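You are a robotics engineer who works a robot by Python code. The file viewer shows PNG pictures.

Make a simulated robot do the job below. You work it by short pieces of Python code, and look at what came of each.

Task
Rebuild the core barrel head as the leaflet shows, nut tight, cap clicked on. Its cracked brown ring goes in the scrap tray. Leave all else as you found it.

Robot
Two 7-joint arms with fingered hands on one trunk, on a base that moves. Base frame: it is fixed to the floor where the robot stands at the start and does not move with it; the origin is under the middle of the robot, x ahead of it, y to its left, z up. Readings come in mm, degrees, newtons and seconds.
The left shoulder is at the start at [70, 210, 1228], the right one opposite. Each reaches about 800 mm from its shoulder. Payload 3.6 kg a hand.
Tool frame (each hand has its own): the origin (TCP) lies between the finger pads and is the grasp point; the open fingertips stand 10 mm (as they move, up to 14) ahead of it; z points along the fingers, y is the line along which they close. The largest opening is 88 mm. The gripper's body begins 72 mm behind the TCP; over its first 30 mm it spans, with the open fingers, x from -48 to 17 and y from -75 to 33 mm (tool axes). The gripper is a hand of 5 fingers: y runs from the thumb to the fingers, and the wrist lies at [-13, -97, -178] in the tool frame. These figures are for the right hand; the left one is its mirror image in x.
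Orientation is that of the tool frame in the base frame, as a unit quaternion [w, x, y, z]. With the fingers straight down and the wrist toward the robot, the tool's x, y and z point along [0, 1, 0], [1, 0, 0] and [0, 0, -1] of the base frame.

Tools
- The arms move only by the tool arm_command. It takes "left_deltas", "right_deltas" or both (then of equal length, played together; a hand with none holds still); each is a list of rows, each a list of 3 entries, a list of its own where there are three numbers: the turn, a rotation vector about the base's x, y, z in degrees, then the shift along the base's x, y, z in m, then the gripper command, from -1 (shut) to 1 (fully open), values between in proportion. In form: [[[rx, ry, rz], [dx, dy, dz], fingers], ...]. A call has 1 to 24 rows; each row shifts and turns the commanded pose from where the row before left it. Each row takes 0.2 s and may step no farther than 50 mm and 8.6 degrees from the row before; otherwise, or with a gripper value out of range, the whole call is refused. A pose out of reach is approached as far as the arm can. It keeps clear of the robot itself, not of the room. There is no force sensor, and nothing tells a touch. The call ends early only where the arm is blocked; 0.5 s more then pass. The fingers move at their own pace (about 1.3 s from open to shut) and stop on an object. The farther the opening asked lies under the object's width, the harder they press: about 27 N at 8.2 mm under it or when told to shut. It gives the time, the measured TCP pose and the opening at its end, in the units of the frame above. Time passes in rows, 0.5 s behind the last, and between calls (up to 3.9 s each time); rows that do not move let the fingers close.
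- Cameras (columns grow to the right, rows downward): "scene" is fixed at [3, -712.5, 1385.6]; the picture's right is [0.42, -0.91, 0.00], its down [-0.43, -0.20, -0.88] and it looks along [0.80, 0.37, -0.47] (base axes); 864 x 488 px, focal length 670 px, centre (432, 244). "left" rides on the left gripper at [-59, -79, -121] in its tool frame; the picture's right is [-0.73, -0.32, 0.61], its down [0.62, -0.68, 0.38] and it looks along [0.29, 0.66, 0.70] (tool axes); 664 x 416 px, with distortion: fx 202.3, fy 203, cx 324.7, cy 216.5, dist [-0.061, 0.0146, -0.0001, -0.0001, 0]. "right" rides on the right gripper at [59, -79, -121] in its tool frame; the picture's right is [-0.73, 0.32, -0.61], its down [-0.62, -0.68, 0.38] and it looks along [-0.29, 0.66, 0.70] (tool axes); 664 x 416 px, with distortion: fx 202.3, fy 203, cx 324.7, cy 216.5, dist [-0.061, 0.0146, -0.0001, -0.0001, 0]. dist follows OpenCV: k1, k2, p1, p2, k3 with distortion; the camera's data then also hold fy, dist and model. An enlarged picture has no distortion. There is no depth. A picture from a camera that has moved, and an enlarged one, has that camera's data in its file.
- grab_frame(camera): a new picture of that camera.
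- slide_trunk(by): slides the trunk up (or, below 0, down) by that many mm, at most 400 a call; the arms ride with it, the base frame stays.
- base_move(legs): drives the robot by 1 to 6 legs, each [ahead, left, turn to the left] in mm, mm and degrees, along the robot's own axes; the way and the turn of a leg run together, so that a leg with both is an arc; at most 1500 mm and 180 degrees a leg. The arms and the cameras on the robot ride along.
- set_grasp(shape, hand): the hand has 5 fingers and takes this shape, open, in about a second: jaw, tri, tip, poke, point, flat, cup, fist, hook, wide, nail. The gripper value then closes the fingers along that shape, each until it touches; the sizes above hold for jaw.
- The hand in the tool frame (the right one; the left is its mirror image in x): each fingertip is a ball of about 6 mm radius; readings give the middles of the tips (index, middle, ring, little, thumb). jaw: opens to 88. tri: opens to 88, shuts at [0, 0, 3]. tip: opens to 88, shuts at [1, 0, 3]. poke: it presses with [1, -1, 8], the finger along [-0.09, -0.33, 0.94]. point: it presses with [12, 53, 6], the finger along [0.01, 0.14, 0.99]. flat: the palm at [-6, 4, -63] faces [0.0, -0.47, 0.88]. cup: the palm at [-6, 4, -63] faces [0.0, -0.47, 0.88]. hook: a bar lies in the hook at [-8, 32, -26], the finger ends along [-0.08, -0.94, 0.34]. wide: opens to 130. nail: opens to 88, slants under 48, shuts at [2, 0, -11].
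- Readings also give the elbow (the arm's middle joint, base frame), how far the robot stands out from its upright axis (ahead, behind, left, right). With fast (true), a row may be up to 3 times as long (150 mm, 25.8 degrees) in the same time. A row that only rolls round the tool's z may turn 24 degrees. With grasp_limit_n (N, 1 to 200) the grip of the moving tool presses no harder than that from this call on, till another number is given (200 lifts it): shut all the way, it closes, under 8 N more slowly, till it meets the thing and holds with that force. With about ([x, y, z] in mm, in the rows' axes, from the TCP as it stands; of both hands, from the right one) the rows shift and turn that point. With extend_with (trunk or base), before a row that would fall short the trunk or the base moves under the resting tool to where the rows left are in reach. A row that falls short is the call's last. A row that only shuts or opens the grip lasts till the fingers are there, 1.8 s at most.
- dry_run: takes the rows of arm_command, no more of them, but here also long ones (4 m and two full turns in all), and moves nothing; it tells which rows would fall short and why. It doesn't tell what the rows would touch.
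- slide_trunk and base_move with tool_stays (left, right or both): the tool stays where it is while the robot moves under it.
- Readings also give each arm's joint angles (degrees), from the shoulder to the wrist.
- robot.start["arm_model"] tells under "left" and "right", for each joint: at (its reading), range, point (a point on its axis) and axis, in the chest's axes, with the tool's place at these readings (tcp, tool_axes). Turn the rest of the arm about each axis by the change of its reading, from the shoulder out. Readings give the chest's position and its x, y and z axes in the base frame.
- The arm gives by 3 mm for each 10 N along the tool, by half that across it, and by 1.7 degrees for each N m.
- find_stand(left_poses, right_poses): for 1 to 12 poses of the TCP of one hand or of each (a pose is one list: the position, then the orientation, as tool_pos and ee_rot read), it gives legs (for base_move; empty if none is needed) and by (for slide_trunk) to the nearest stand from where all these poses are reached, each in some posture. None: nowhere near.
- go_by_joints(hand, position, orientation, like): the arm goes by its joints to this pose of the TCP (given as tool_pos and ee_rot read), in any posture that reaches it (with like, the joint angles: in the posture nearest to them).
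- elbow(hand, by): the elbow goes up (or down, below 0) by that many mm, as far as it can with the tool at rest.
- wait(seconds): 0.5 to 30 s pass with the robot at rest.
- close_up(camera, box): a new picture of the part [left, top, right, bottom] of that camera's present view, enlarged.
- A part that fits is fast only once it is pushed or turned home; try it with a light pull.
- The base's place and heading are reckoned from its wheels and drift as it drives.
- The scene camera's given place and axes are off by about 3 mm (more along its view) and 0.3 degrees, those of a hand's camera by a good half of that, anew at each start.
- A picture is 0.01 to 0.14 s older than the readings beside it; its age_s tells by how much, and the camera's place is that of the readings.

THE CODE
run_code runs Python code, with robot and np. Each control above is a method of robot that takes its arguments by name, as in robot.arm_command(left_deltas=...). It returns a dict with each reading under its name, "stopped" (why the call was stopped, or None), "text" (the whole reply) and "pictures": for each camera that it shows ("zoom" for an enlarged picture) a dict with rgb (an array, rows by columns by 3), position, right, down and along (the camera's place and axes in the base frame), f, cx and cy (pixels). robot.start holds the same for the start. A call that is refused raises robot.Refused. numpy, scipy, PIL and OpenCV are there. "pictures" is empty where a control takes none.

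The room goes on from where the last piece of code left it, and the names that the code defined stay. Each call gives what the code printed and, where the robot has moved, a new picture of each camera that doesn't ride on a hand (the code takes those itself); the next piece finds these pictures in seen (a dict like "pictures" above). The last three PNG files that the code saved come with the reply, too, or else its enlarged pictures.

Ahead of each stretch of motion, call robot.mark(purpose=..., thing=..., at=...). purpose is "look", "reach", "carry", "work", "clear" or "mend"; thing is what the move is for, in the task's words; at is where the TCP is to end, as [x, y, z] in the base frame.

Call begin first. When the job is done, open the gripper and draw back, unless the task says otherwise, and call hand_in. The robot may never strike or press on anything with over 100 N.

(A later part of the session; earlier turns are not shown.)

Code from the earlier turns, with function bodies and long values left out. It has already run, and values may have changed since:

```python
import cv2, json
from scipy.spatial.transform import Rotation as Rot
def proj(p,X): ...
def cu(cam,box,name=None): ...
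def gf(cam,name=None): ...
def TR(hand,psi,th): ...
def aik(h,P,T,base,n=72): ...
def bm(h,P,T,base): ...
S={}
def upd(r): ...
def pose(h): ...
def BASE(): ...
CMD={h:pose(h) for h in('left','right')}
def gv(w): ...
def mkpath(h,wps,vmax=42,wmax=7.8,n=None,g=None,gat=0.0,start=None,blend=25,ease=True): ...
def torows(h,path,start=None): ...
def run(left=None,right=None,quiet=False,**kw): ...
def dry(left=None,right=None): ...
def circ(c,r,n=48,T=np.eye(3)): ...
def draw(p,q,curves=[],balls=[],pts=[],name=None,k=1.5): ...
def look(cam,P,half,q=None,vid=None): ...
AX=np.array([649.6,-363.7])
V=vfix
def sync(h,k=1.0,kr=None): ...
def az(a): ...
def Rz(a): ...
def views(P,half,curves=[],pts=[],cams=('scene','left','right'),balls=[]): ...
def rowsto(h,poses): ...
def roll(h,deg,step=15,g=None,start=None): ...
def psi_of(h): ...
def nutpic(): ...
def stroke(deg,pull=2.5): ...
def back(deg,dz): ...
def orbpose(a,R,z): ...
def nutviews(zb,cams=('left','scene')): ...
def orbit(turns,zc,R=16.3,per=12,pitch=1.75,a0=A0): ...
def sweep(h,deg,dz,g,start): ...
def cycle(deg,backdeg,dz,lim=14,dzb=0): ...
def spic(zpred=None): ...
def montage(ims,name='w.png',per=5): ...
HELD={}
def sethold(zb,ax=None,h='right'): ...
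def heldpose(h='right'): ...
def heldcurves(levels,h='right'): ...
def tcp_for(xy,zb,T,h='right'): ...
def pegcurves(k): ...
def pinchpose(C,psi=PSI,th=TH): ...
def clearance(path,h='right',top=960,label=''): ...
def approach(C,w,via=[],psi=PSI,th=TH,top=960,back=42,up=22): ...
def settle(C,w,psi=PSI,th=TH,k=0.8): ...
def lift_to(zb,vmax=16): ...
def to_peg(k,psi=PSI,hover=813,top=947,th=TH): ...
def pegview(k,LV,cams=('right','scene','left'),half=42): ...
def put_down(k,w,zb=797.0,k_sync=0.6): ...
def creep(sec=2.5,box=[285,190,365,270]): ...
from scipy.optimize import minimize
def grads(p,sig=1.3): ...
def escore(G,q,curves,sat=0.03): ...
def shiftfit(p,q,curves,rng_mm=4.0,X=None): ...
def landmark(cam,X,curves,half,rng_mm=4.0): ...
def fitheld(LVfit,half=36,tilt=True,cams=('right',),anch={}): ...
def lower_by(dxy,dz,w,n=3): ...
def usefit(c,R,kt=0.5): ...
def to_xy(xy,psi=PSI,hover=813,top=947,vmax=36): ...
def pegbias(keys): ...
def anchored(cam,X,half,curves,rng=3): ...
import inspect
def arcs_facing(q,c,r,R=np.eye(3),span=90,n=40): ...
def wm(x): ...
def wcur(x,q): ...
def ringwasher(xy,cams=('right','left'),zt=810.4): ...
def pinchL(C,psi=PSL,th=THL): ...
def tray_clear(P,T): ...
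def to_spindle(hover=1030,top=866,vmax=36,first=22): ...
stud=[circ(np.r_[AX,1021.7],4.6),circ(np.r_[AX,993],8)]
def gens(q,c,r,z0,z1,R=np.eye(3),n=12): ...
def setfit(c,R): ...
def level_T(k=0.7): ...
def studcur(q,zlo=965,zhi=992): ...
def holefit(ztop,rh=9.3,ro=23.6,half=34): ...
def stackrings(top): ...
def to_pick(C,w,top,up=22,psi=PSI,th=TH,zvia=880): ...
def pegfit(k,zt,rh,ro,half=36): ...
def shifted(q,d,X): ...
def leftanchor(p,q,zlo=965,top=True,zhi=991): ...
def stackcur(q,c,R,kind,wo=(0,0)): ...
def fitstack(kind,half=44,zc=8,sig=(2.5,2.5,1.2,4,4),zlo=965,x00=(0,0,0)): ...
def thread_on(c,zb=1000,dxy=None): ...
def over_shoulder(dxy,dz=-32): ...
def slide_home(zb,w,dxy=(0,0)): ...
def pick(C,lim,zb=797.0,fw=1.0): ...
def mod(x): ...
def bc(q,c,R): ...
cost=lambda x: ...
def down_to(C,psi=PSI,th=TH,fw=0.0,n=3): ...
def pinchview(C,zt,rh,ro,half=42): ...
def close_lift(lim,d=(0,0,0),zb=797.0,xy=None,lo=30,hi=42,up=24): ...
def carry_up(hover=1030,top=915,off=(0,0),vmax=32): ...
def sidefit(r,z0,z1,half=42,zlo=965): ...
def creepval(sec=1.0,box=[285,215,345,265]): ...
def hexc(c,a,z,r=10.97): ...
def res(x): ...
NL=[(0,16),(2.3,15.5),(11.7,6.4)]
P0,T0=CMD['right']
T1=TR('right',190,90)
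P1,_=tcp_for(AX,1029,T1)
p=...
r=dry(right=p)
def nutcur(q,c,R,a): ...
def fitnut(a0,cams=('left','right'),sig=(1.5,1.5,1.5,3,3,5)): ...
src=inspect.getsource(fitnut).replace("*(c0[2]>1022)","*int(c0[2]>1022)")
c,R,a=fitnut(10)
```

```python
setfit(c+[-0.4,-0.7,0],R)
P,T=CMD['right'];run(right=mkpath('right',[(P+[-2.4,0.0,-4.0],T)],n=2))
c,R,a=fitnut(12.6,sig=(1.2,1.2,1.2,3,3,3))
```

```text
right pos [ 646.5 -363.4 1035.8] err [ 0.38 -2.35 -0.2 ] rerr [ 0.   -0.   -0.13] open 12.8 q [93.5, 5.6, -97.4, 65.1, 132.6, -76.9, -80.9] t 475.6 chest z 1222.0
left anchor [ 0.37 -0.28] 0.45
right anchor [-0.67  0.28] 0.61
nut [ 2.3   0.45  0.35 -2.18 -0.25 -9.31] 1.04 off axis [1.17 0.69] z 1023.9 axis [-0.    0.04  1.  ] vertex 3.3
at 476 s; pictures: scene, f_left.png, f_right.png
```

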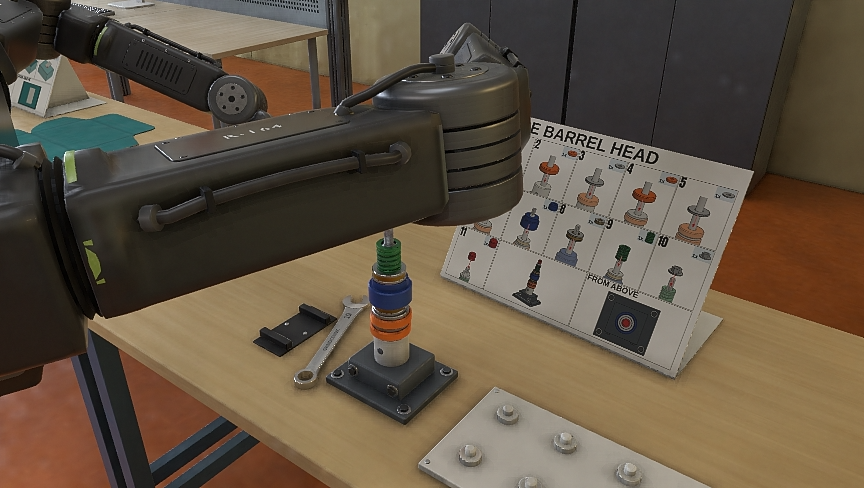

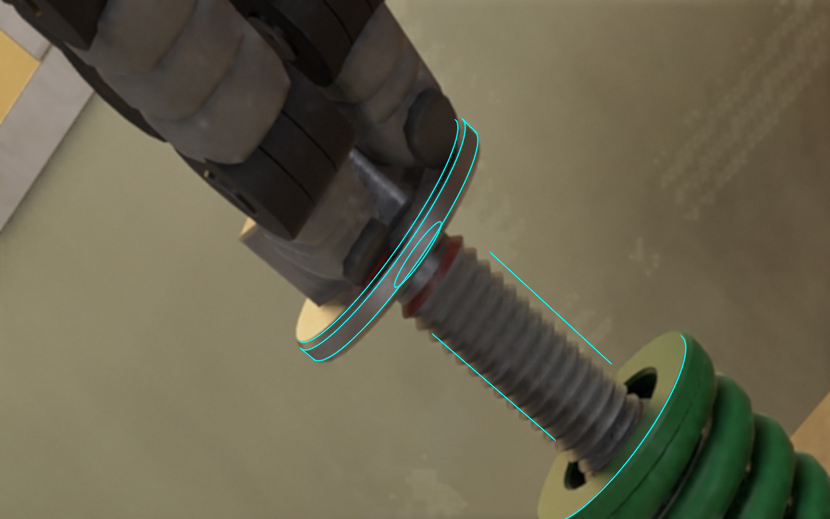

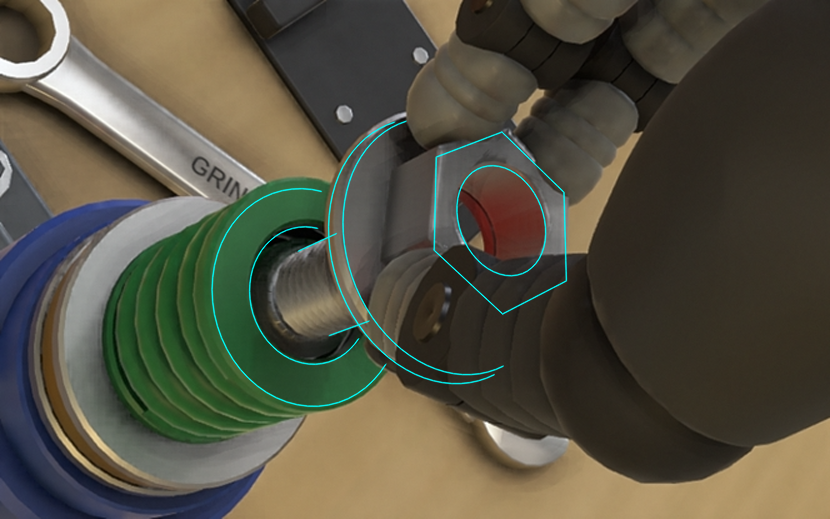

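```python
setfit(c+[-0.4,0,0],R)
P,T=CMD['right'];P1=P+[-0.7,-0.5,-0.5]
run(right=[(P1,T,-1)]+mkpath('right',[(P1+[0,0,-10],T)],n=3,start=(P1,T)));print(S['right_fingertips'])
views(np.r_[AX,1016],30,curves=heldcurves(NL)+stud,cams=('left','right'));print(heldpose()[0])
```

```text
right pos [ 646.4 -363.  1026. ] err [ 0.98 -1.45  0.5 ] rerr [-0.11 -0.01 -0.02] open 12.8 q [92.4, 5.9, -97.6, 65.4, 131.8, -76.2, -81.3] t 476.8 chest z 1222.0
[[7.5, 8.0, 3.3], [-7.4, 12.2, 2.1], [-21.9, -3.9, -54.8], [-30.9, -4.7, -59.4], [-0.8, -15.2, 2.2]]
[ 650.27 -362.62 1014.13]
at 477 s; pictures: scene, v_left.png, v_right.png
```

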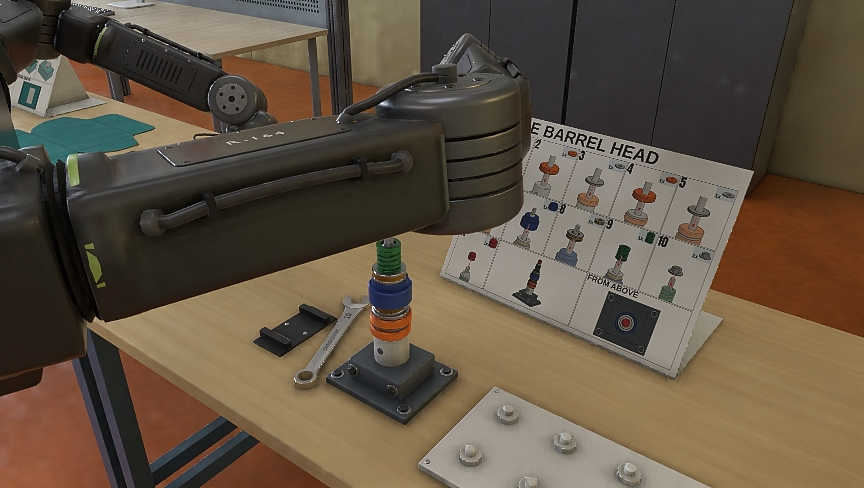

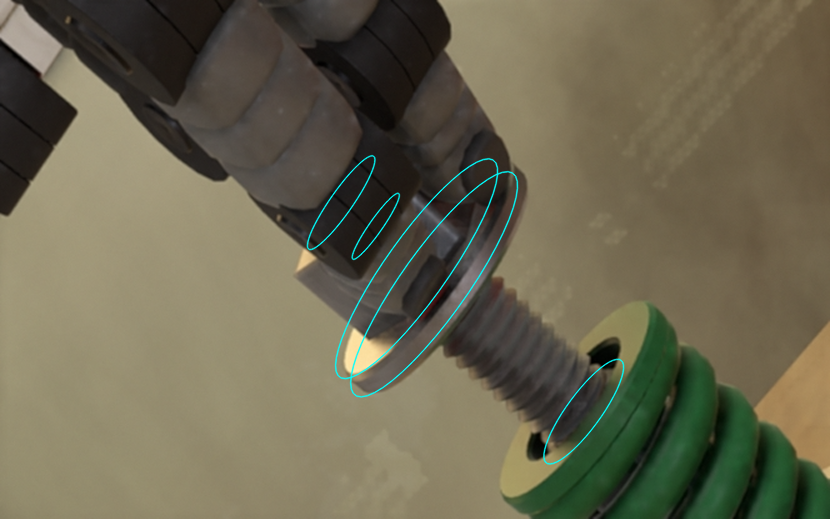

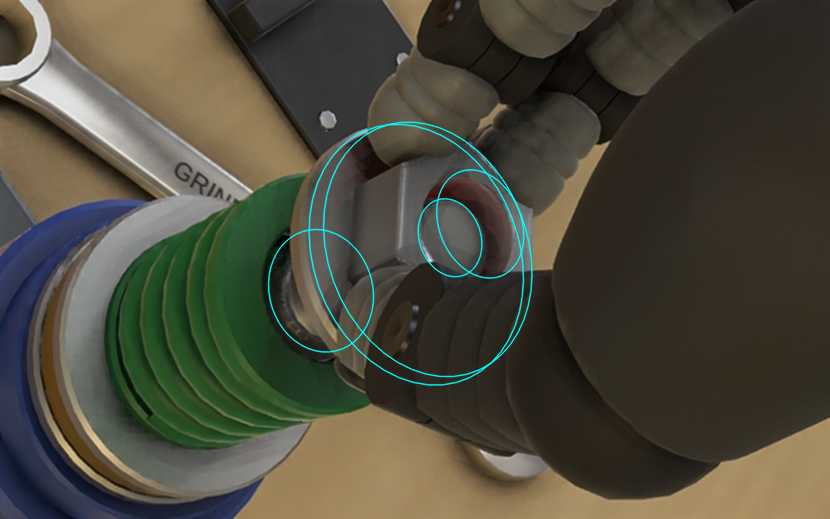

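```python
P,T=CMD['right'];run(right=mkpath('right',[(P+[0,0,-11.5],T)],n=4));print(S['right_fingertips'])
views(np.r_[AX,1008],28,curves=[circ(np.r_[AX,1002.3],16),circ(np.r_[AX,1021.7],4.6)],cams=('left','right','scene'));print(heldpose()[0],CMD['right'][0][:2]-AX)
```

```text
right pos [ 645.2 -363.5 1014.3] err [-0.22 -1.95  0.3 ] rerr [ 0.   -0.   -0.13] open 12.8 q [91.2, 5.7, -97.8, 65.2, 131.0, -75.5, -81.7] t 477.9 chest z 1221.3
[[7.5, 8.0, 3.3], [-7.8, 10.5, 2.5], [-21.9, -3.9, -54.8], [-30.9, -4.7, -59.4], [-0.8, -15.2, 2.2]]
[ 649.07 -363.11 1002.43] [-4.18  2.15]
at 478 s; pictures: scene, v_left.png, v_right.png, v_scene.png
```

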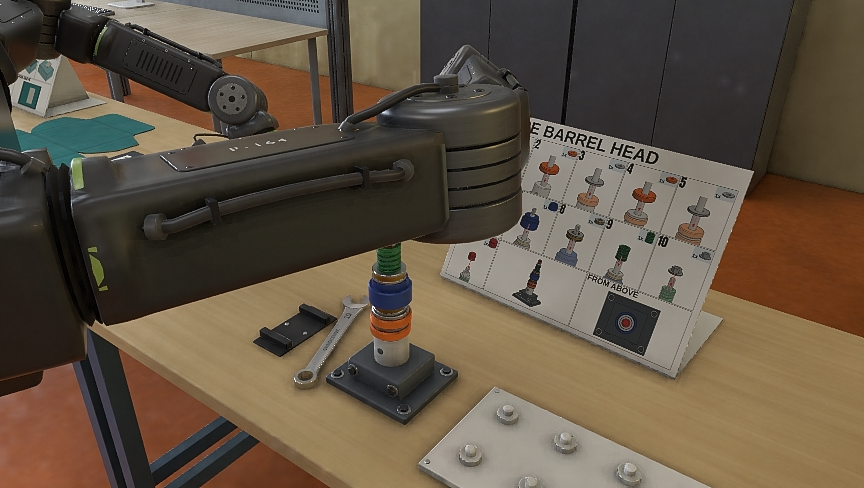

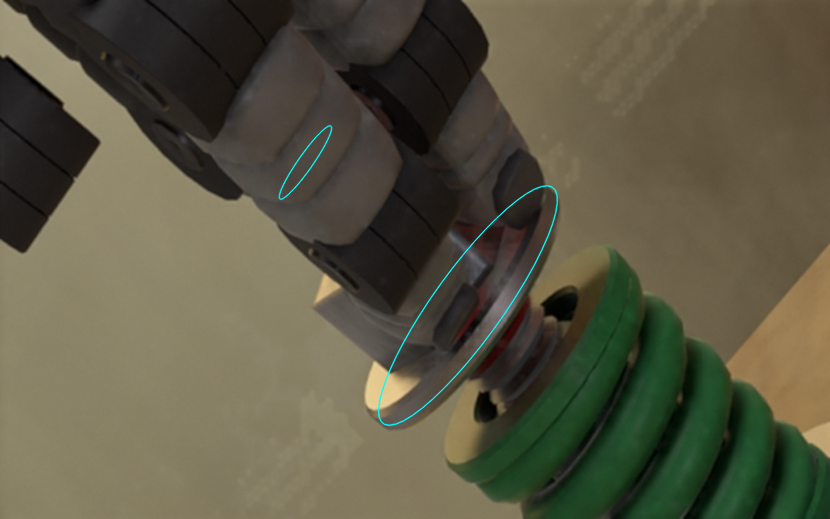

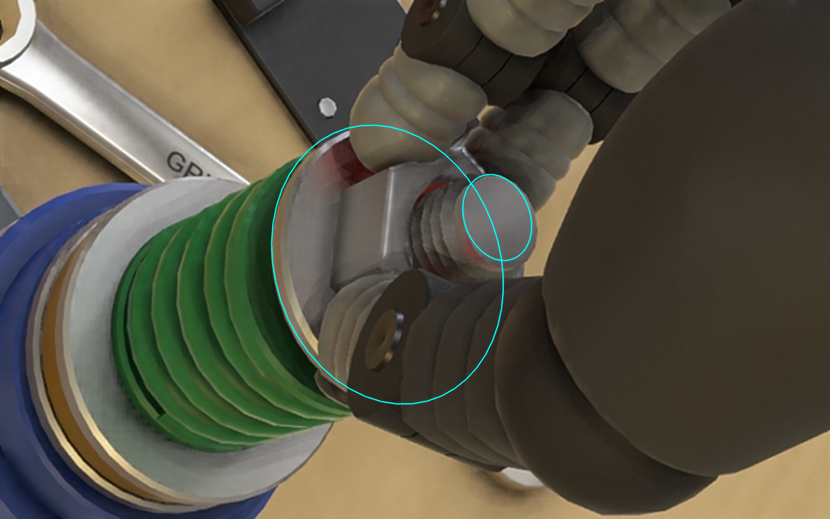

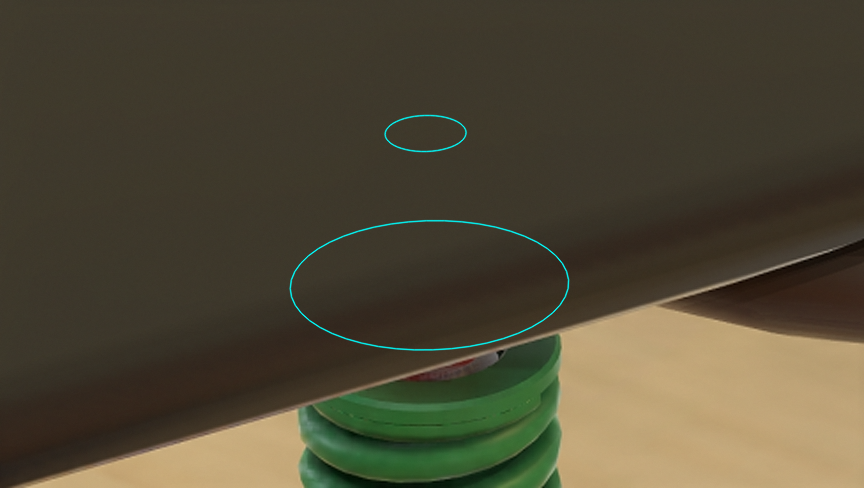

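```python
robot.mark(purpose='work',thing='nut',at=[AX[0],AX[1],1013.0])
P0,T0=CMD['right'];o0=np.array([-4.2,0.3,0]);e0=P0-np.r_[AX,P0[2]]-o0;N=20;p=[]
for i in range(1,N+1):
    u=i/N;Rr=Rz(-164*u);p.append((np.r_[AX,P0[2]-0.4-0.9*u]+Rr@o0*(1-0.6*u)+e0*(1-u),Rr@T0,-1))
run(right=p,grasp_limit_n=12);print(S['right_fingertips'],psi_of('right'))
ims=[spic()];montage(ims)
views(np.r_[AX,1008],28,curves=[circ(np.r_[AX,1002.3],16),circ(np.r_[AX,1021.7],4.6)],cams=('left','right'));
```

```text
right pos [ 653.5 -364.8 1013.9] err [ 2.25 -1.45  1.2 ] rerr [-0.05  0.22 -0.23] open 11.9 q [112.5, -9.0, -117.9, 90.2, 82.6, -81.4, 128.2] t 482.5 chest z 1222.6
[[8.7, 7.9, 3.8], [-7.2, 11.4, 3.4], [-21.9, -3.9, -54.8], [-30.9, -4.7, -59.4], [1.2, -14.1, 1.0]] 25.76585935681794
at 482 s; pictures: scene, w.png, v_left.png, v_right.png
```

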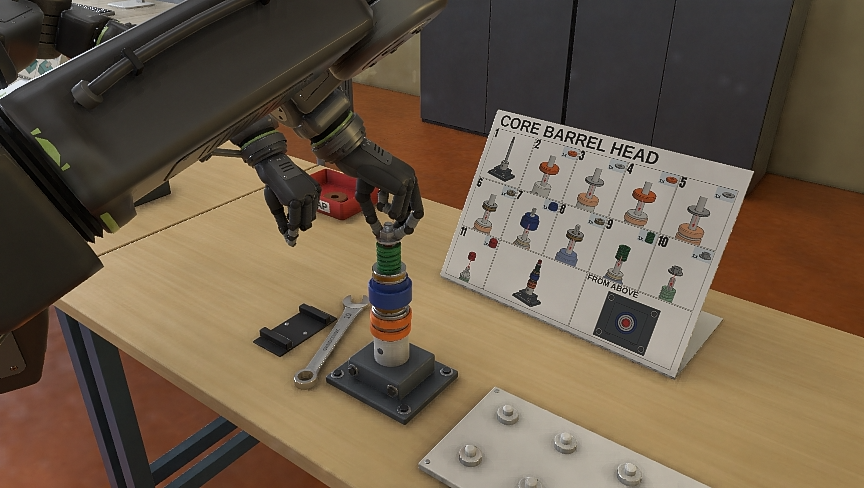

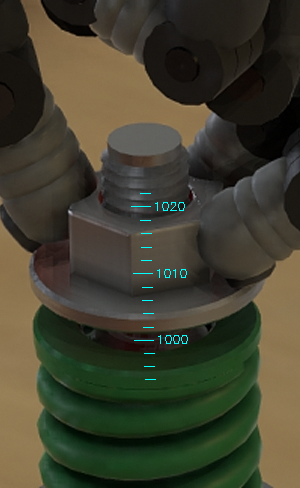

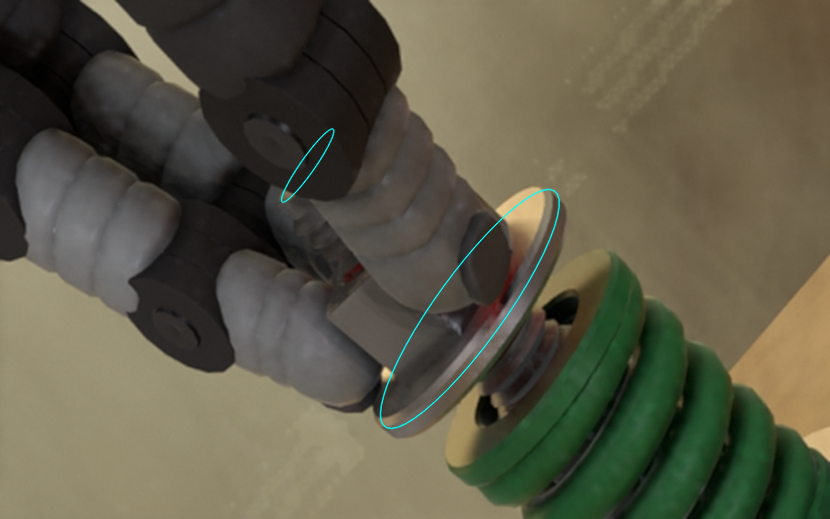

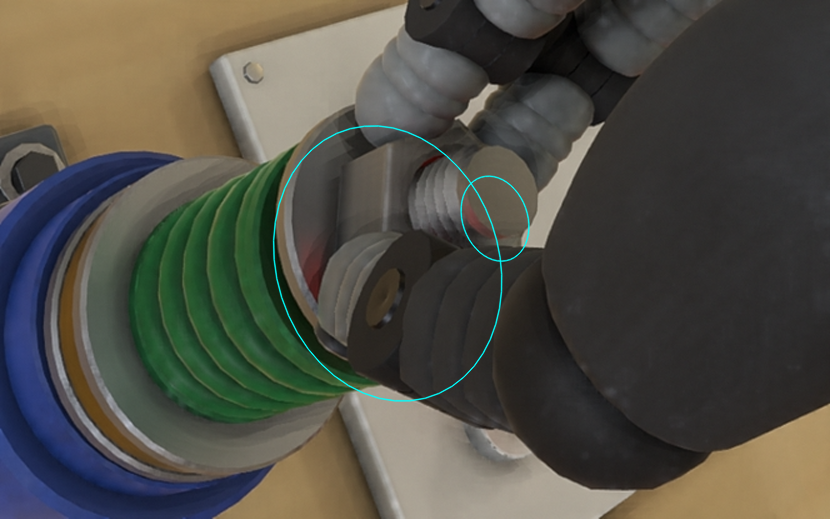

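```python
b=BASE();print(b,S['trunk travel left (down, up)'])
for dz in (0,60,120,170):
    bb=(b[0],b[1],b[2],b[3]+dz)
    print(dz,[(psi,bm('right',np.r_[AX,1010.],TR('right',psi,90),bb)) for psi in range(-60,271,15)])
```

```text
(205.8, -164.8, np.float64(-33.972928873845966), 1222.6) [-758.0, 182.0]
0 [(-60, -1), (-45, -1), (-30, -1), (-15, -1), (0, 0), (15, 4), (30, 9), (45, 14), (60, 20), (75, 26), (90, 30), (105, 36), (120, 40), (135, 40), (150, 37), (165, 30), (180, 21), (195, 10), (210, -1), (225, -1), (240, -1), (255, -1), (270, -1)]
60 [(-60, -1), (-45, -1), (-30, -1), (-15, -1), (0, 0), (15, 3), (30, 9), (45, 14), (60, 20), (75, 24), (90, 30), (105, 36), (120, 39), (135, 40), (150, 38), (165, 32), (180, 24), (195, 13), (210, 0), (225, -1), (240, -1), (255, -1), (270, -1)]
120 [(-60, -1), (-45, -1), (-30, -1), (-15, -1), (0, 0), (15, 3), (30, 8), (45, 12), (60, 18), (75, 23), (90, 30), (105, 37), (120, 40), (135, 39), (150, 36), (165, 32), (180, 24), (195, 14), (210, 0), (225, -1), (240, -1), (255, -1), (270, -1)]
170 [(-60, -1), (-45, -1), (-30, -1), (-15, -1), (0, -1), (15, 2), (30, 8), (45, 12), (60, 18), (75, 23), (90, 31), (105, 38), (120, 39), (135, 38), (150, 35), (165, 30), (180, 22), (195, 11), (210, -1), (225, -1), (240, -1), (255, -1), (270, -1)]
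at 482 s; pictures: none, as the robot has not moved
```

```python
P,T=CMD['right'];Pc=np.r_[AX,P[2]];g=gv(30)
for back,fwd in ((172,176),(178,186),(182,196)):
    p=[(Pc,T,g)]+sweep('right',back,0,g,(Pc,T));p+=sweep('right',-fwd,0,-1,p[-1][:2])
    r=robot.dry_run(right_deltas=torows('right',p[:24]));print(back,fwd,len(p),r['text'][:420].replace('\n',' | '))
print(S["right joints allow a turn about the tool's z of"])
```

```text
172 176 19 every row is in reach | right fingertips at the last pose, as now bent (base frame): [[660.0, -369.0, 1011.0], [647.0, -378.0, 1011.0], [628.0, -370.0, 1069.0], [619.0, -372.0, 1073.0], [645.0, -352.0, 1012.0]]
178 186 21 every row is in reach | right fingertips at the last pose, as now bent (base frame): [[660.0, -370.0, 1011.0], [647.0, -378.0, 1011.0], [628.0, -368.0, 1069.0], [619.0, -370.0, 1073.0], [646.0, -351.0, 1012.0]]
182 196 21 every row is in reach | right fingertips at the last pose, as now bent (base frame): [[659.0, -371.0, 1011.0], [645.0, -377.0, 1011.0], [628.0, -366.0, 1069.0], [619.0, -367.0, 1073.0], [648.0, -351.0, 1012.0]]
[20.0, -90.0]
at 482 s; pictures: scene
```

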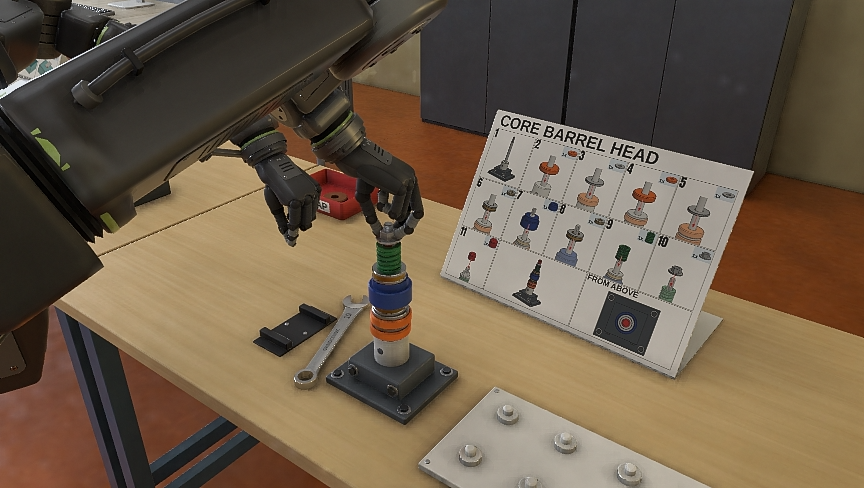

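```python
def stroke(back,fwd,dz,lim=14,xy=None):
    P,T=CMD['right'];g=gv(30);P1=P.copy()
    if xy is not None: P1[:2]=xy
    p=[(P,T,g)]+sweep('right',back,0,g,(P1,T));e=p[-1];p+=[(e[0],e[1],-1)]+sweep('right',-fwd,dz,-1,e[:2])
    run(right=p,quiet=True,grasp_limit_n=lim);print('t',S['time_s'],'psi',round(psi_of('right'),1),'pos',pose('right')[0]-np.r_[AX,0],'open',S['right_opening'],S['right_joint angles'])
stroke(176,184,-0.8,xy=AX+[-0.5,0.5])
ims.append(spic());montage(ims)
```

```text
t 490.1 psi 18.3 pos [  -0.5    0.2 1013.7] open 13.0 [115.5, -12.8, -121.3, 87.1, 90.2, -80.9, 132.8]
at 490 s; pictures: scene, w.png
```

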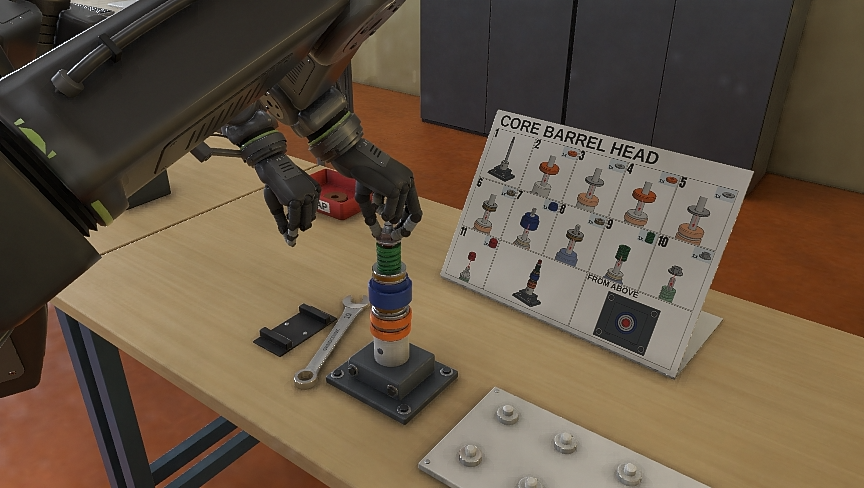

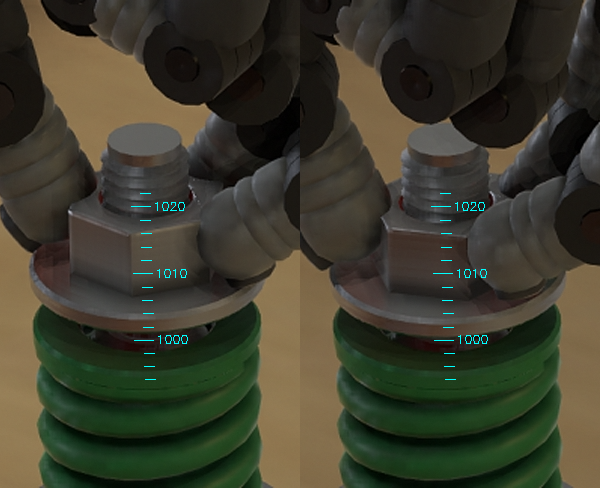

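```python
def lpic():
    p=look('left',np.r_[AX,1004],20);q=V(p)
    return p,q
LB=None
p,q=lpic();f=gf('left');uv=proj(V(f),np.r_[AX,1004])[0];LB=[uv[0]-26,uv[1]-20,uv[0]+26,uv[1]+20];print(LB)
def lp(): return np.ascontiguousarray(cu('left',LB)['rgb'][:,100:560])
L=[lp()]
P,T=CMD['right'];g=gv(38);P1=P+[0,0,1.5]
run(right=[(P,T,g)]+sweep('right',32,0,g,(P1,T)),quiet=True)
ims.append(spic());L.append(lp());montage(ims);montage(L,'l.png')
```

```text
[np.float64(220.66763461285336), np.float64(86.70280934249556), np.float64(272.66763461285336), np.float64(126.70280934249556)]
at 493 s; pictures: scene, w.png, l.png
```

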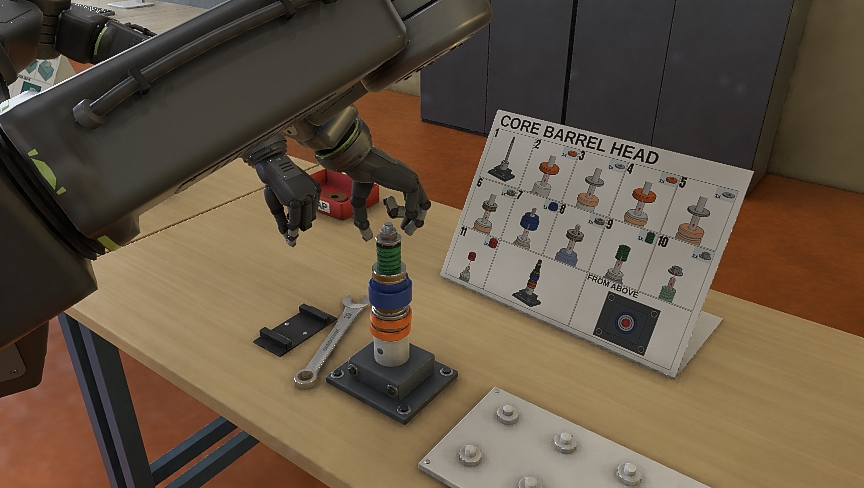

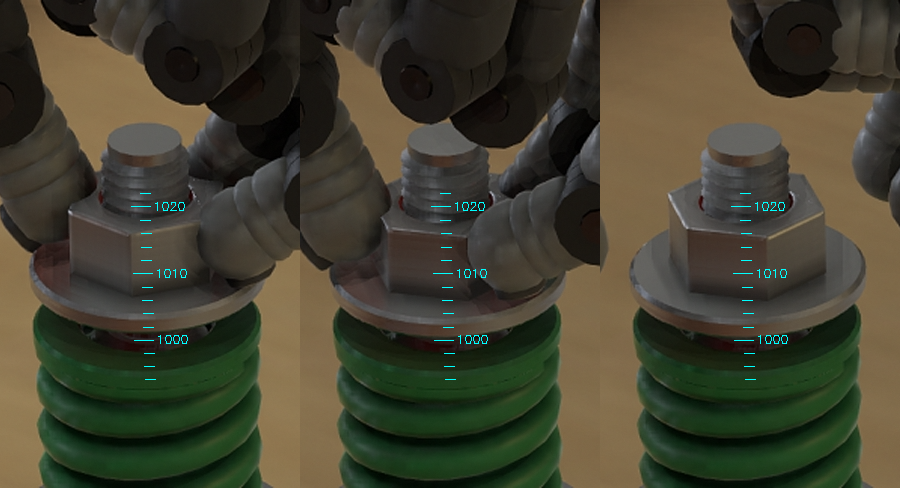

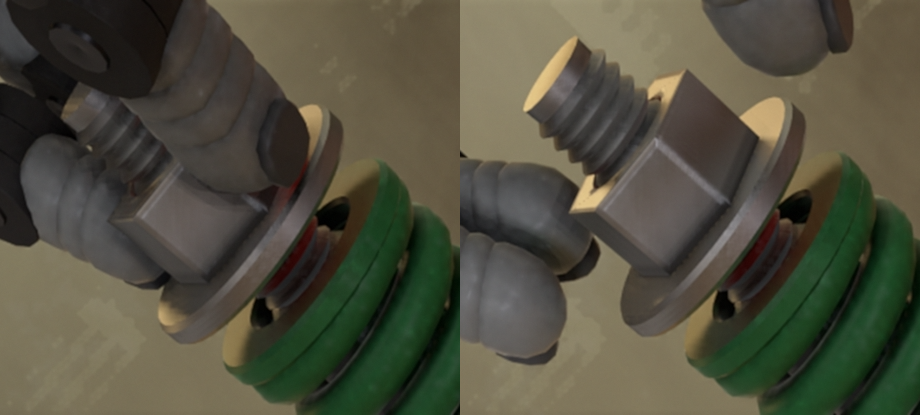

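```python
def vshift(a,b,box=(45,290,135,345)):
    x0,y0,x1,y1=box;ga,gb=[cv2.cvtColor(np.ascontiguousarray(x),cv2.COLOR_RGB2GRAY).astype(np.float32) for x in(a,b)]
    ga,gb=[cv2.Sobel(cv2.GaussianBlur(x,(0,0),0.8),cv2.CV_32F,0,1) for x in(ga,gb)];best=[]
    for d in np.arange(-4,14,0.25):
        w=cv2.warpAffine(gb,np.float32([[1,0,0],[0,1,-d]]),gb.shape[::-1]);A=ga[y0:y1,x0:x1];B=w[y0:y1,x0:x1];best.append(((A*B).sum()/np.sqrt((A*A).sum()*(B*B).sum()),d))
    return max(best)
print([vshift(ims[0],x) for x in ims[1:]],[vshift(ims[0],x,(60,380,135,470)) for x in ims[1:]])
montage([cv2.resize(x[210:390,20:280],None,fx=1.8,fy=1.8,interpolation=cv2.INTER_CUBIC) for x in ims])
```

```text
[(np.float32(0.7963598), np.float64(4.75)), (np.float32(0.62164176), np.float64(4.75))] [(np.float32(0.9913642), np.float64(0.0)), (np.float32(0.98842186), np.float64(0.0))]
at 493 s; pictures: w.png
```

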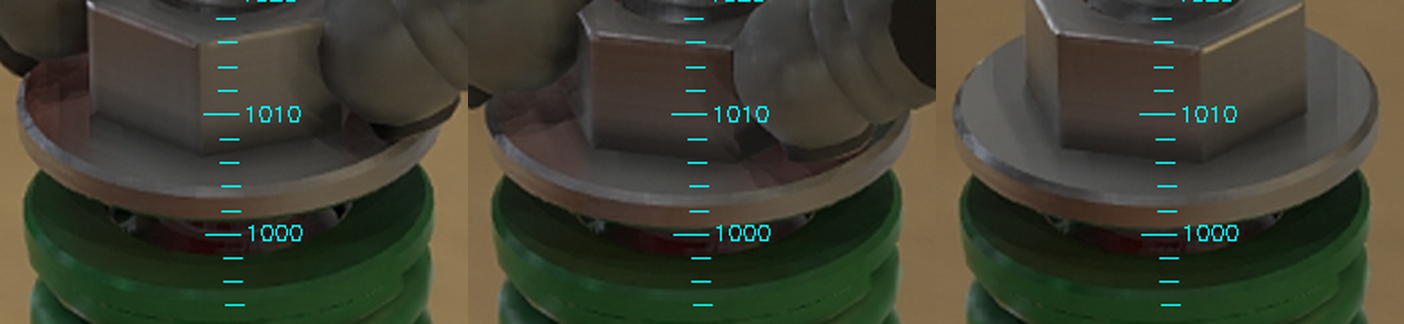

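```python
robot.mark(purpose='work',thing='nut',at=[AX[0],AX[1],1008.0])
P,T=CMD['right'];P1=P+[0,0,-1.8];g=gv(32)
p=sweep('right',152,0,g,(P1,T));e=p[-1];p+=[(e[0],e[1],-1)]+sweep('right',-184,-0.8,-1,e[:2]);run(right=p,quiet=True,grasp_limit_n=14)
def meas():
    ims.append(spic());s,d=vshift(ims[-2],ims[-1],(45,int(290+TOT[0]),135,int(338+TOT[0])));TOT[0]+=d;print('sank',round(d/6.7,2),'corr',round(float(s),2),'flange bottom',round(1001.4-TOT[0]/6.7,2),'tcp z',pose('right')[0][2],S['right_opening']);return d/6.7
TOT=[4.75];meas()
for i in range(2):
    stroke(184,184,-0.8);d=meas()
    if d<0.4: break
montage(ims[-4:])
```

```text
sank 0.86 corr 0.62 flange bottom 999.83 tcp z 1014.1 11.3
t 507.1 psi 19.3 pos [  -1.5    0.  1012.2] open 9.6 [114.5, -12.0, -120.6, 87.8, 88.3, -81.2, 132.6]
sank 0.82 corr 0.91 flange bottom 999.01 tcp z 1012.2 9.6
t 514.9 psi 18.6 pos [   2.2    1.1 1010.9] open 11.3 [114.8, -12.4, -120.9, 87.6, 88.8, -81.0, 133.2]
sank 0.71 corr 0.87 flange bottom 998.3 tcp z 1010.9 11.3
at 515 s; pictures: scene, w.png
```

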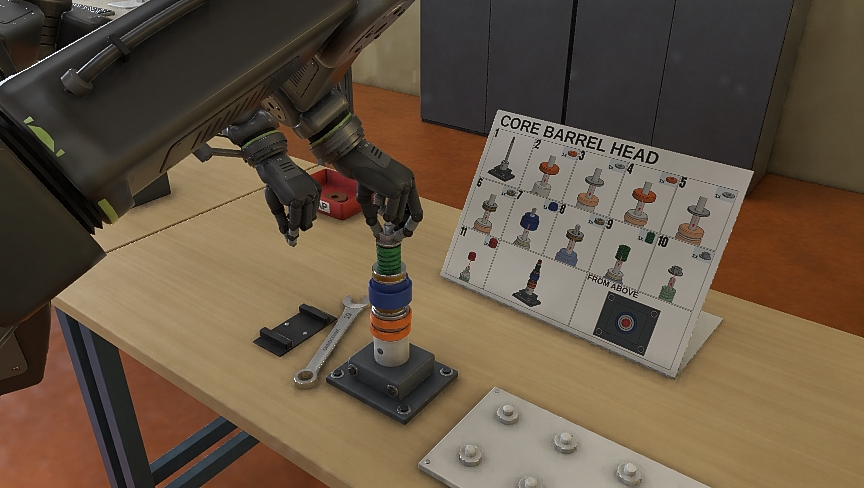

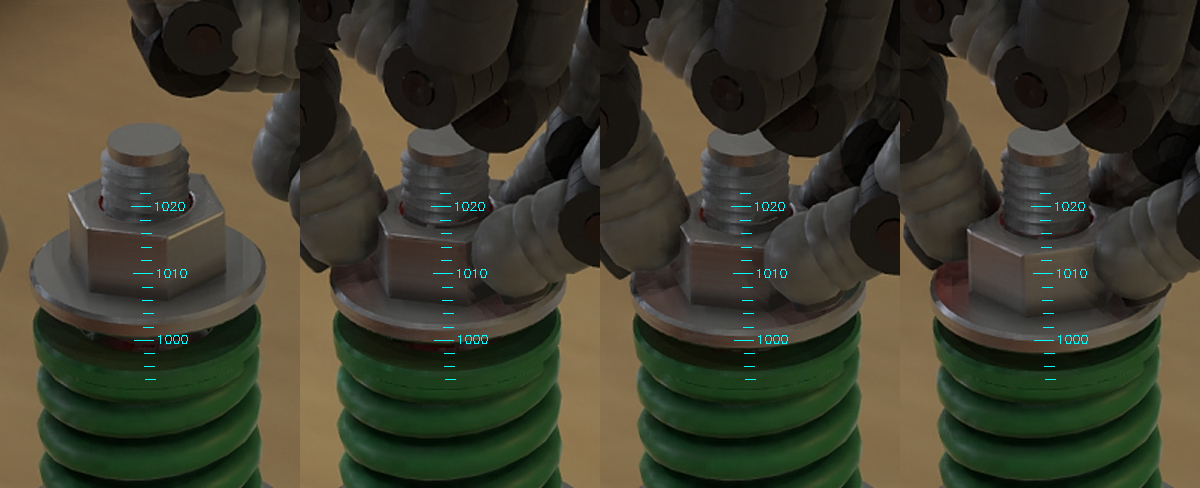

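```python
for i in range(4):
    stroke(184,184,-0.75);d=meas()
    if d<0.45 or 1001.4-TOT[0]/6.7<995.6: break
montage(ims[-5:])
```

```text
t 521.1 psi 110.6 pos [   0.4   -0.8 1010.1] open 12.3 [132.6, -7.9, -147.6, 102.4, 126.6, 0.2, 21.4]
sank 0.22 corr 0.84 flange bottom 998.08 tcp z 1010.1 12.3
at 521 s; pictures: scene, w.png
```

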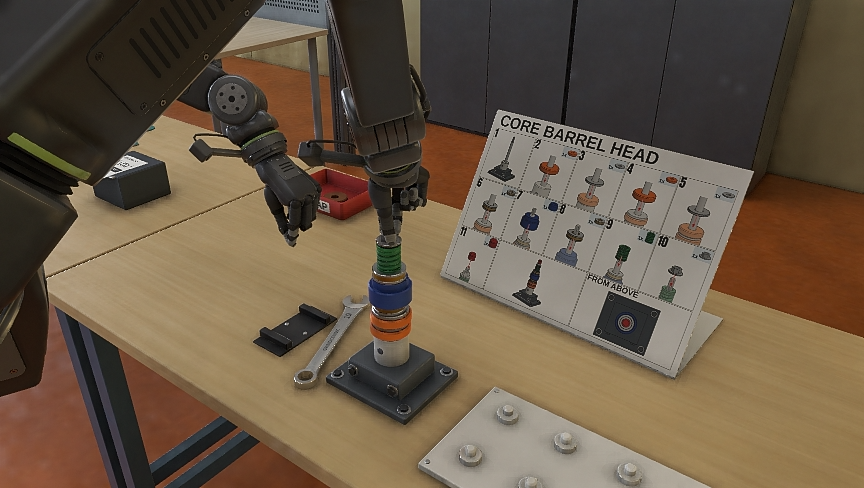

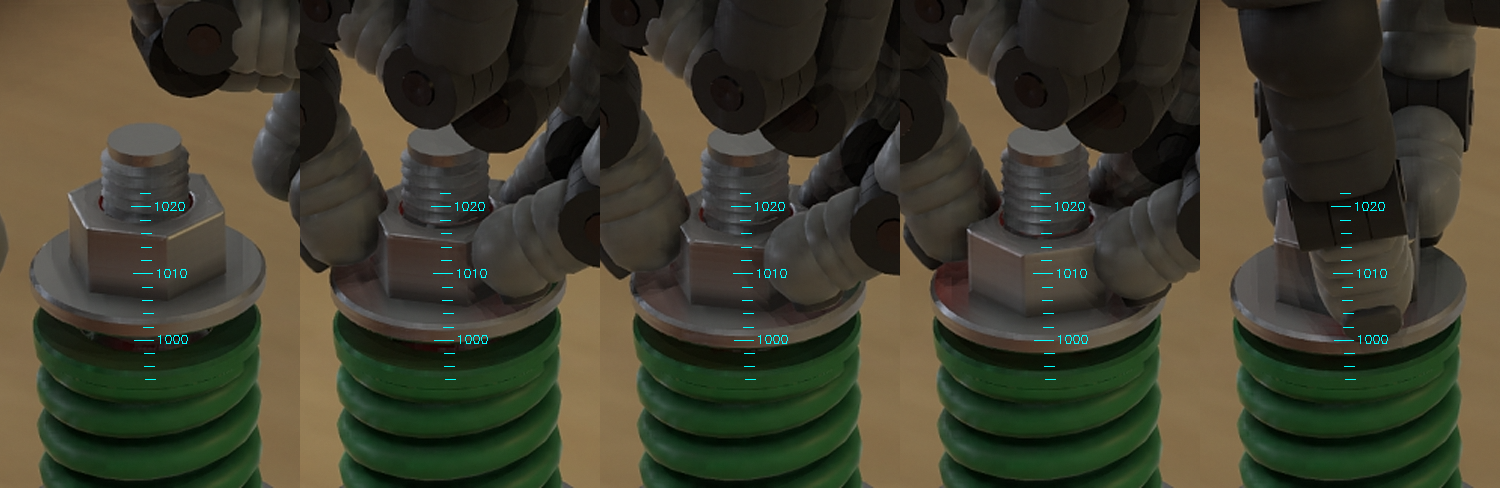

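```python
print(S['right_elbow'],S['right_joint angles'],CMD['right'][0]-np.r_[AX,0])
sync('right',1.0)
Q,m,e=aik('right',*pose('right'),BASE(),72);o=np.argsort(-m)[:3];print(Q[o].round(),m[o].round(),e[o].round())
for psi in (200,160,110,60,20):
    Q,m,e=aik('right',np.r_[AX,1010.],TR('right',psi,90),BASE(),72);k=np.argmax(m);print(psi,Q[k].round(),m[k].round(),e[k].round(),'elbow z range',e[:,2].min().round(),e[:,2].max().round())
```

```text
[370.2, -463.4, 1407.3] [132.6, -7.9, -147.6, 102.4, 126.6, 0.2, 21.4] [  -0.5     0.5  1008.45]
[[ 101.   17. -109.  102.   73.  -41.   41.]
 [  97.   19. -105.  102.   71.  -45.   39.]
 [ 105.   16. -113.  102. -105.   38. -137.]] [38. 36. 34.] [[ 355. -597. 1272.]
 [ 353. -602. 1254.]
 [ 357. -591. 1289.]]
200 [ 108.   -9. -138.   56.   -3.   74.   67.] 7.0 [ 425. -483. 1297.] elbow z range 1242.0 1307.0
160 [ 100.   13. -111.   82.  -46.   47.  125.] 34.0 [ 373. -580. 1266.] elbow z range 1120.0 1355.0
110 [ 101.   17. -109.  102.   72.  -42.   42.] 38.0 [ 355. -597. 1271.] elbow z range 1076.0 1403.0
60 [ 116.   -1. -122.  103. -110.   60.  -71.] 21.0 [ 395. -510. 1345.] elbow z range 1246.0 1416.0
20 [ 120.  -16. -127.   88.  -85.   73.  -48.] 7.0 [ 419. -433. 1352.] elbow z range 1330.0 1376.0
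at 521 s; pictures: none, as the robot has not moved
```

```python
r=upd(robot.elbow(hand='right',by=-100));print(S['right_elbow'],S['right_joint angles'],pose('right')[0]-np.r_[AX,0],psi_of('right'))
sync('right',1.0);P,T=CMD['right'];ps_=psi_of('right');T=TR('right',ps_,90)
P1=np.r_[AX+[-0.3,0.3],1009.3]
p=sweep('right',20-ps_,0,-1,(P1,T));r=run(right=p,grasp_limit_n=14);print(psi_of('right'),[l for l in r['text'].split('\n') if 'short' in l]);meas();montage(ims[-3:])
```

```text
[356.5, -583.5, 1304.4] [108.2, 14.5, -116.8, 102.1, 76.9, -34.6, 43.6] [   0.7   -0.9 1010. ] 111.09527524446247
right pos [ 647.3 -363.3 1009.4] err [-2.   0.1  0.1] rerr [-0.   -0.   -0.08] open 12.3 q [114.5, -12.0, -120.6, 88.3, 88.0, -81.0, 132.6] t 524.3 chest z 1220.9
19.923033196794947 []
sank 0.45 corr 0.87 flange bottom 997.63 tcp z 1009.4 12.3
at 524 s; pictures: scene, w.png
```

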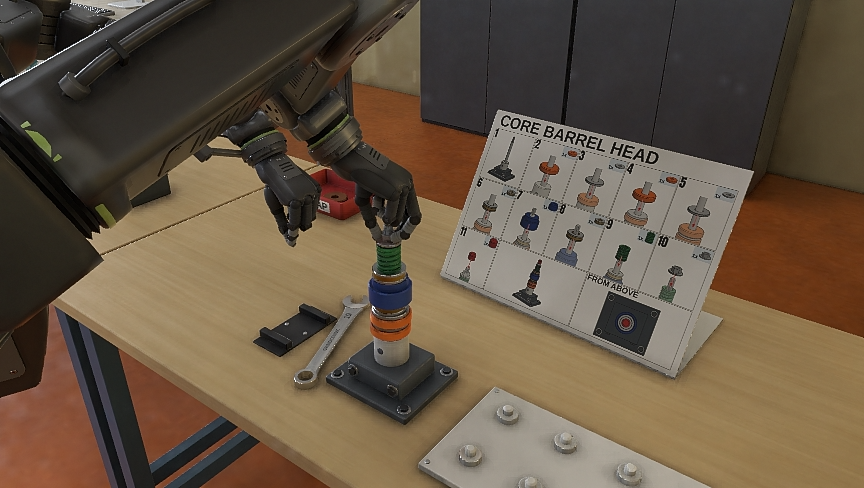

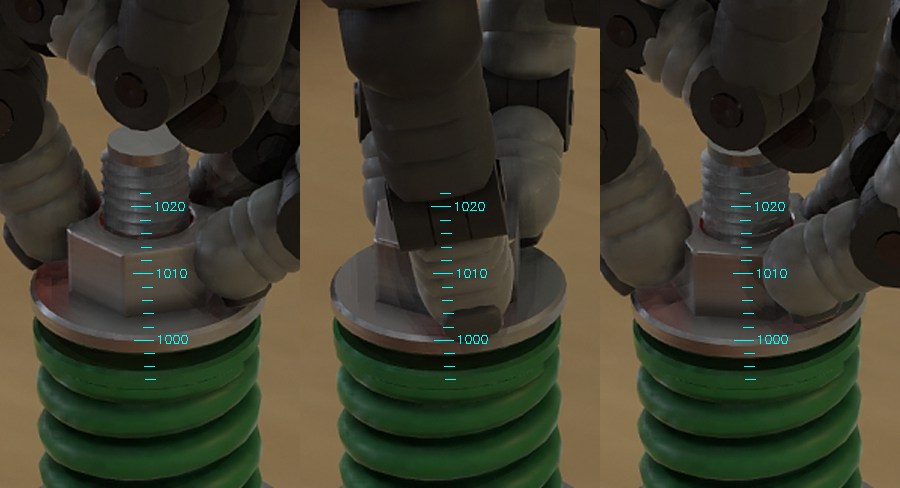

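```python
for i in range(4):
    stroke(178,178,-0.7);ok=abs(psi_of('right')-20)<4;d=meas()
    if not ok: sync('right',1.0);print('fell short');break
    if d<0.4 or 1001.4-TOT[0]/6.7<995.5: break
montage(ims[-5:])
```

```text
t 530.0 psi 111.8 pos [  -1.1    2.3 1009.6] open 13.0 [131.8, -6.9, -147.0, 102.4, 115.8, 0.1, 30.7]
sank 0.22 corr 0.71 flange bottom 997.41 tcp z 1009.6 13.0
fell short
at 530 s; pictures: scene, w.png
```

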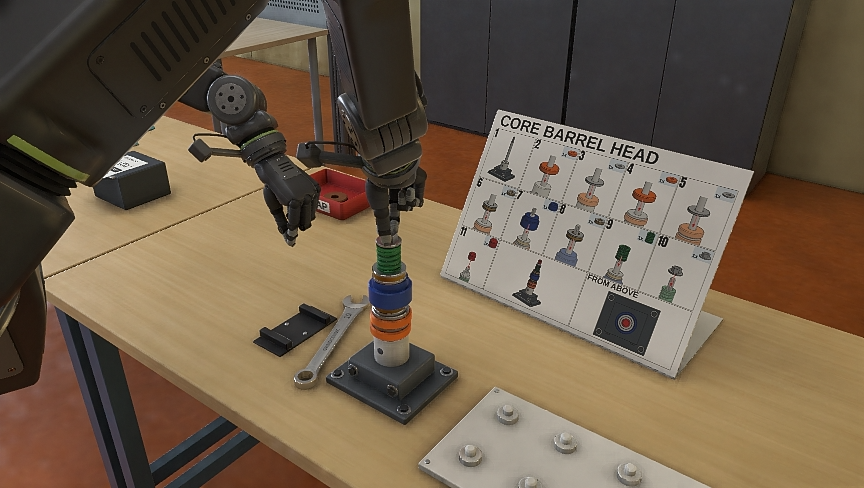

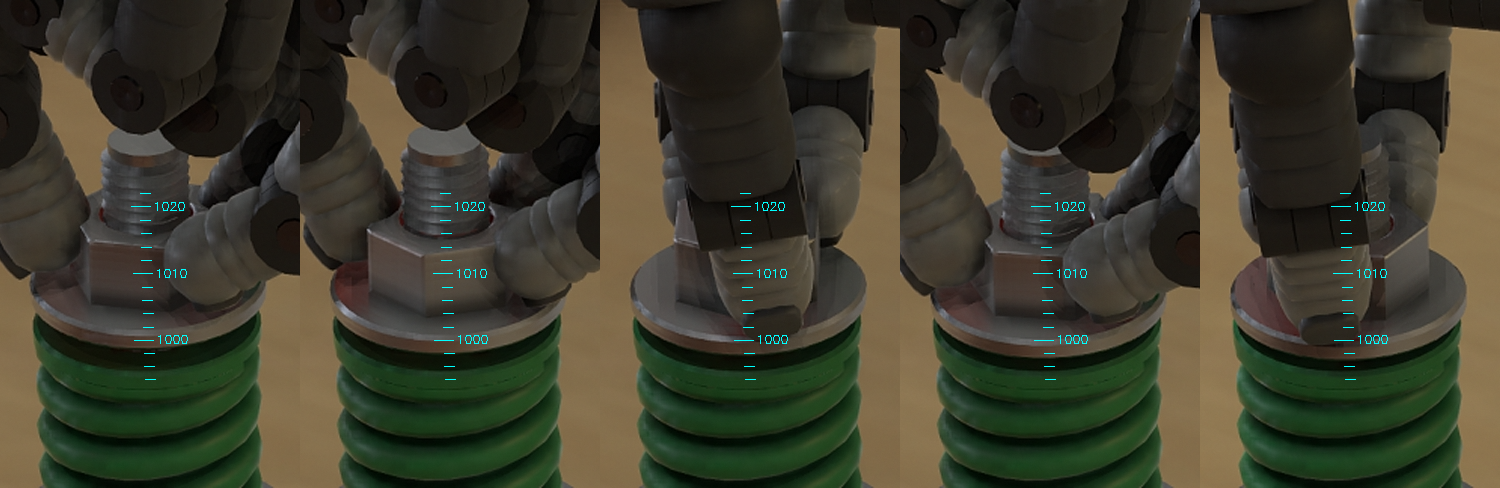

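```python
r=upd(robot.elbow(hand='right',by=-120));sync('right',1.0);ps_=psi_of('right');T=TR('right',ps_,90)
P1=np.r_[AX+[-0.3,0.3],1008.7]
run(right=sweep('right',27-ps_,0,-1,(P1,T)),grasp_limit_n=14);meas()
for i in range(4):
    P,T=CMD['right'];g=gv(30);p=[(P,T,g)]+sweep('right',165,0,g,(P,T));e=p[-1];p+=[(e[0],e[1],-1)]+sweep('right',-165,-0.6,-1,e[:2])
    stroke(165,165,-0.6);ok=abs(psi_of('right')-27)<4;d=meas()
    if not ok: sync('right',1.0);print('fell short');break
    if d<0.35 or 1001.4-TOT[0]/6.7<995.5: break
montage(ims[-5:])
```

```text
right pos [ 652.8 -363.3 1008.8] err [3.5 0.1 0.1] rerr [ 0.19 -0.31  0.18] open 11.4 q [112.0, -8.2, -117.7, 91.6, 80.9, -80.9, 128.4] t 532.9 chest z 1220.5
sank 0.41 corr 0.7 flange bottom 997.0 tcp z 1008.8 11.4
t 540.0 psi 27.0 pos [  -0.9   -0.7 1008. ] open 14.0 [112.0, -8.6, -118.2, 91.4, 81.0, -80.7, 128.6]
sank 0.67 corr 0.79 flange bottom 996.33 tcp z 1008.0 14.0
t 546.9 psi 26.8 pos [   0.8    0.3 1007.4] open 11.5 [111.8, -8.5, -118.0, 91.3, 80.9, -80.8, 128.6]
sank 0.63 corr 0.75 flange bottom 995.69 tcp z 1007.4 11.5
t 554.2 psi 26.6 pos [   4.8   -2.8 1008. ] open 5.4 [111.5, -8.5, -118.0, 91.0, 80.6, -81.2, 128.6]
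sank 0.19 corr 0.89 flange bottom 995.5 tcp z 1008.0 5.4
at 554 s; pictures: scene, w.png
```

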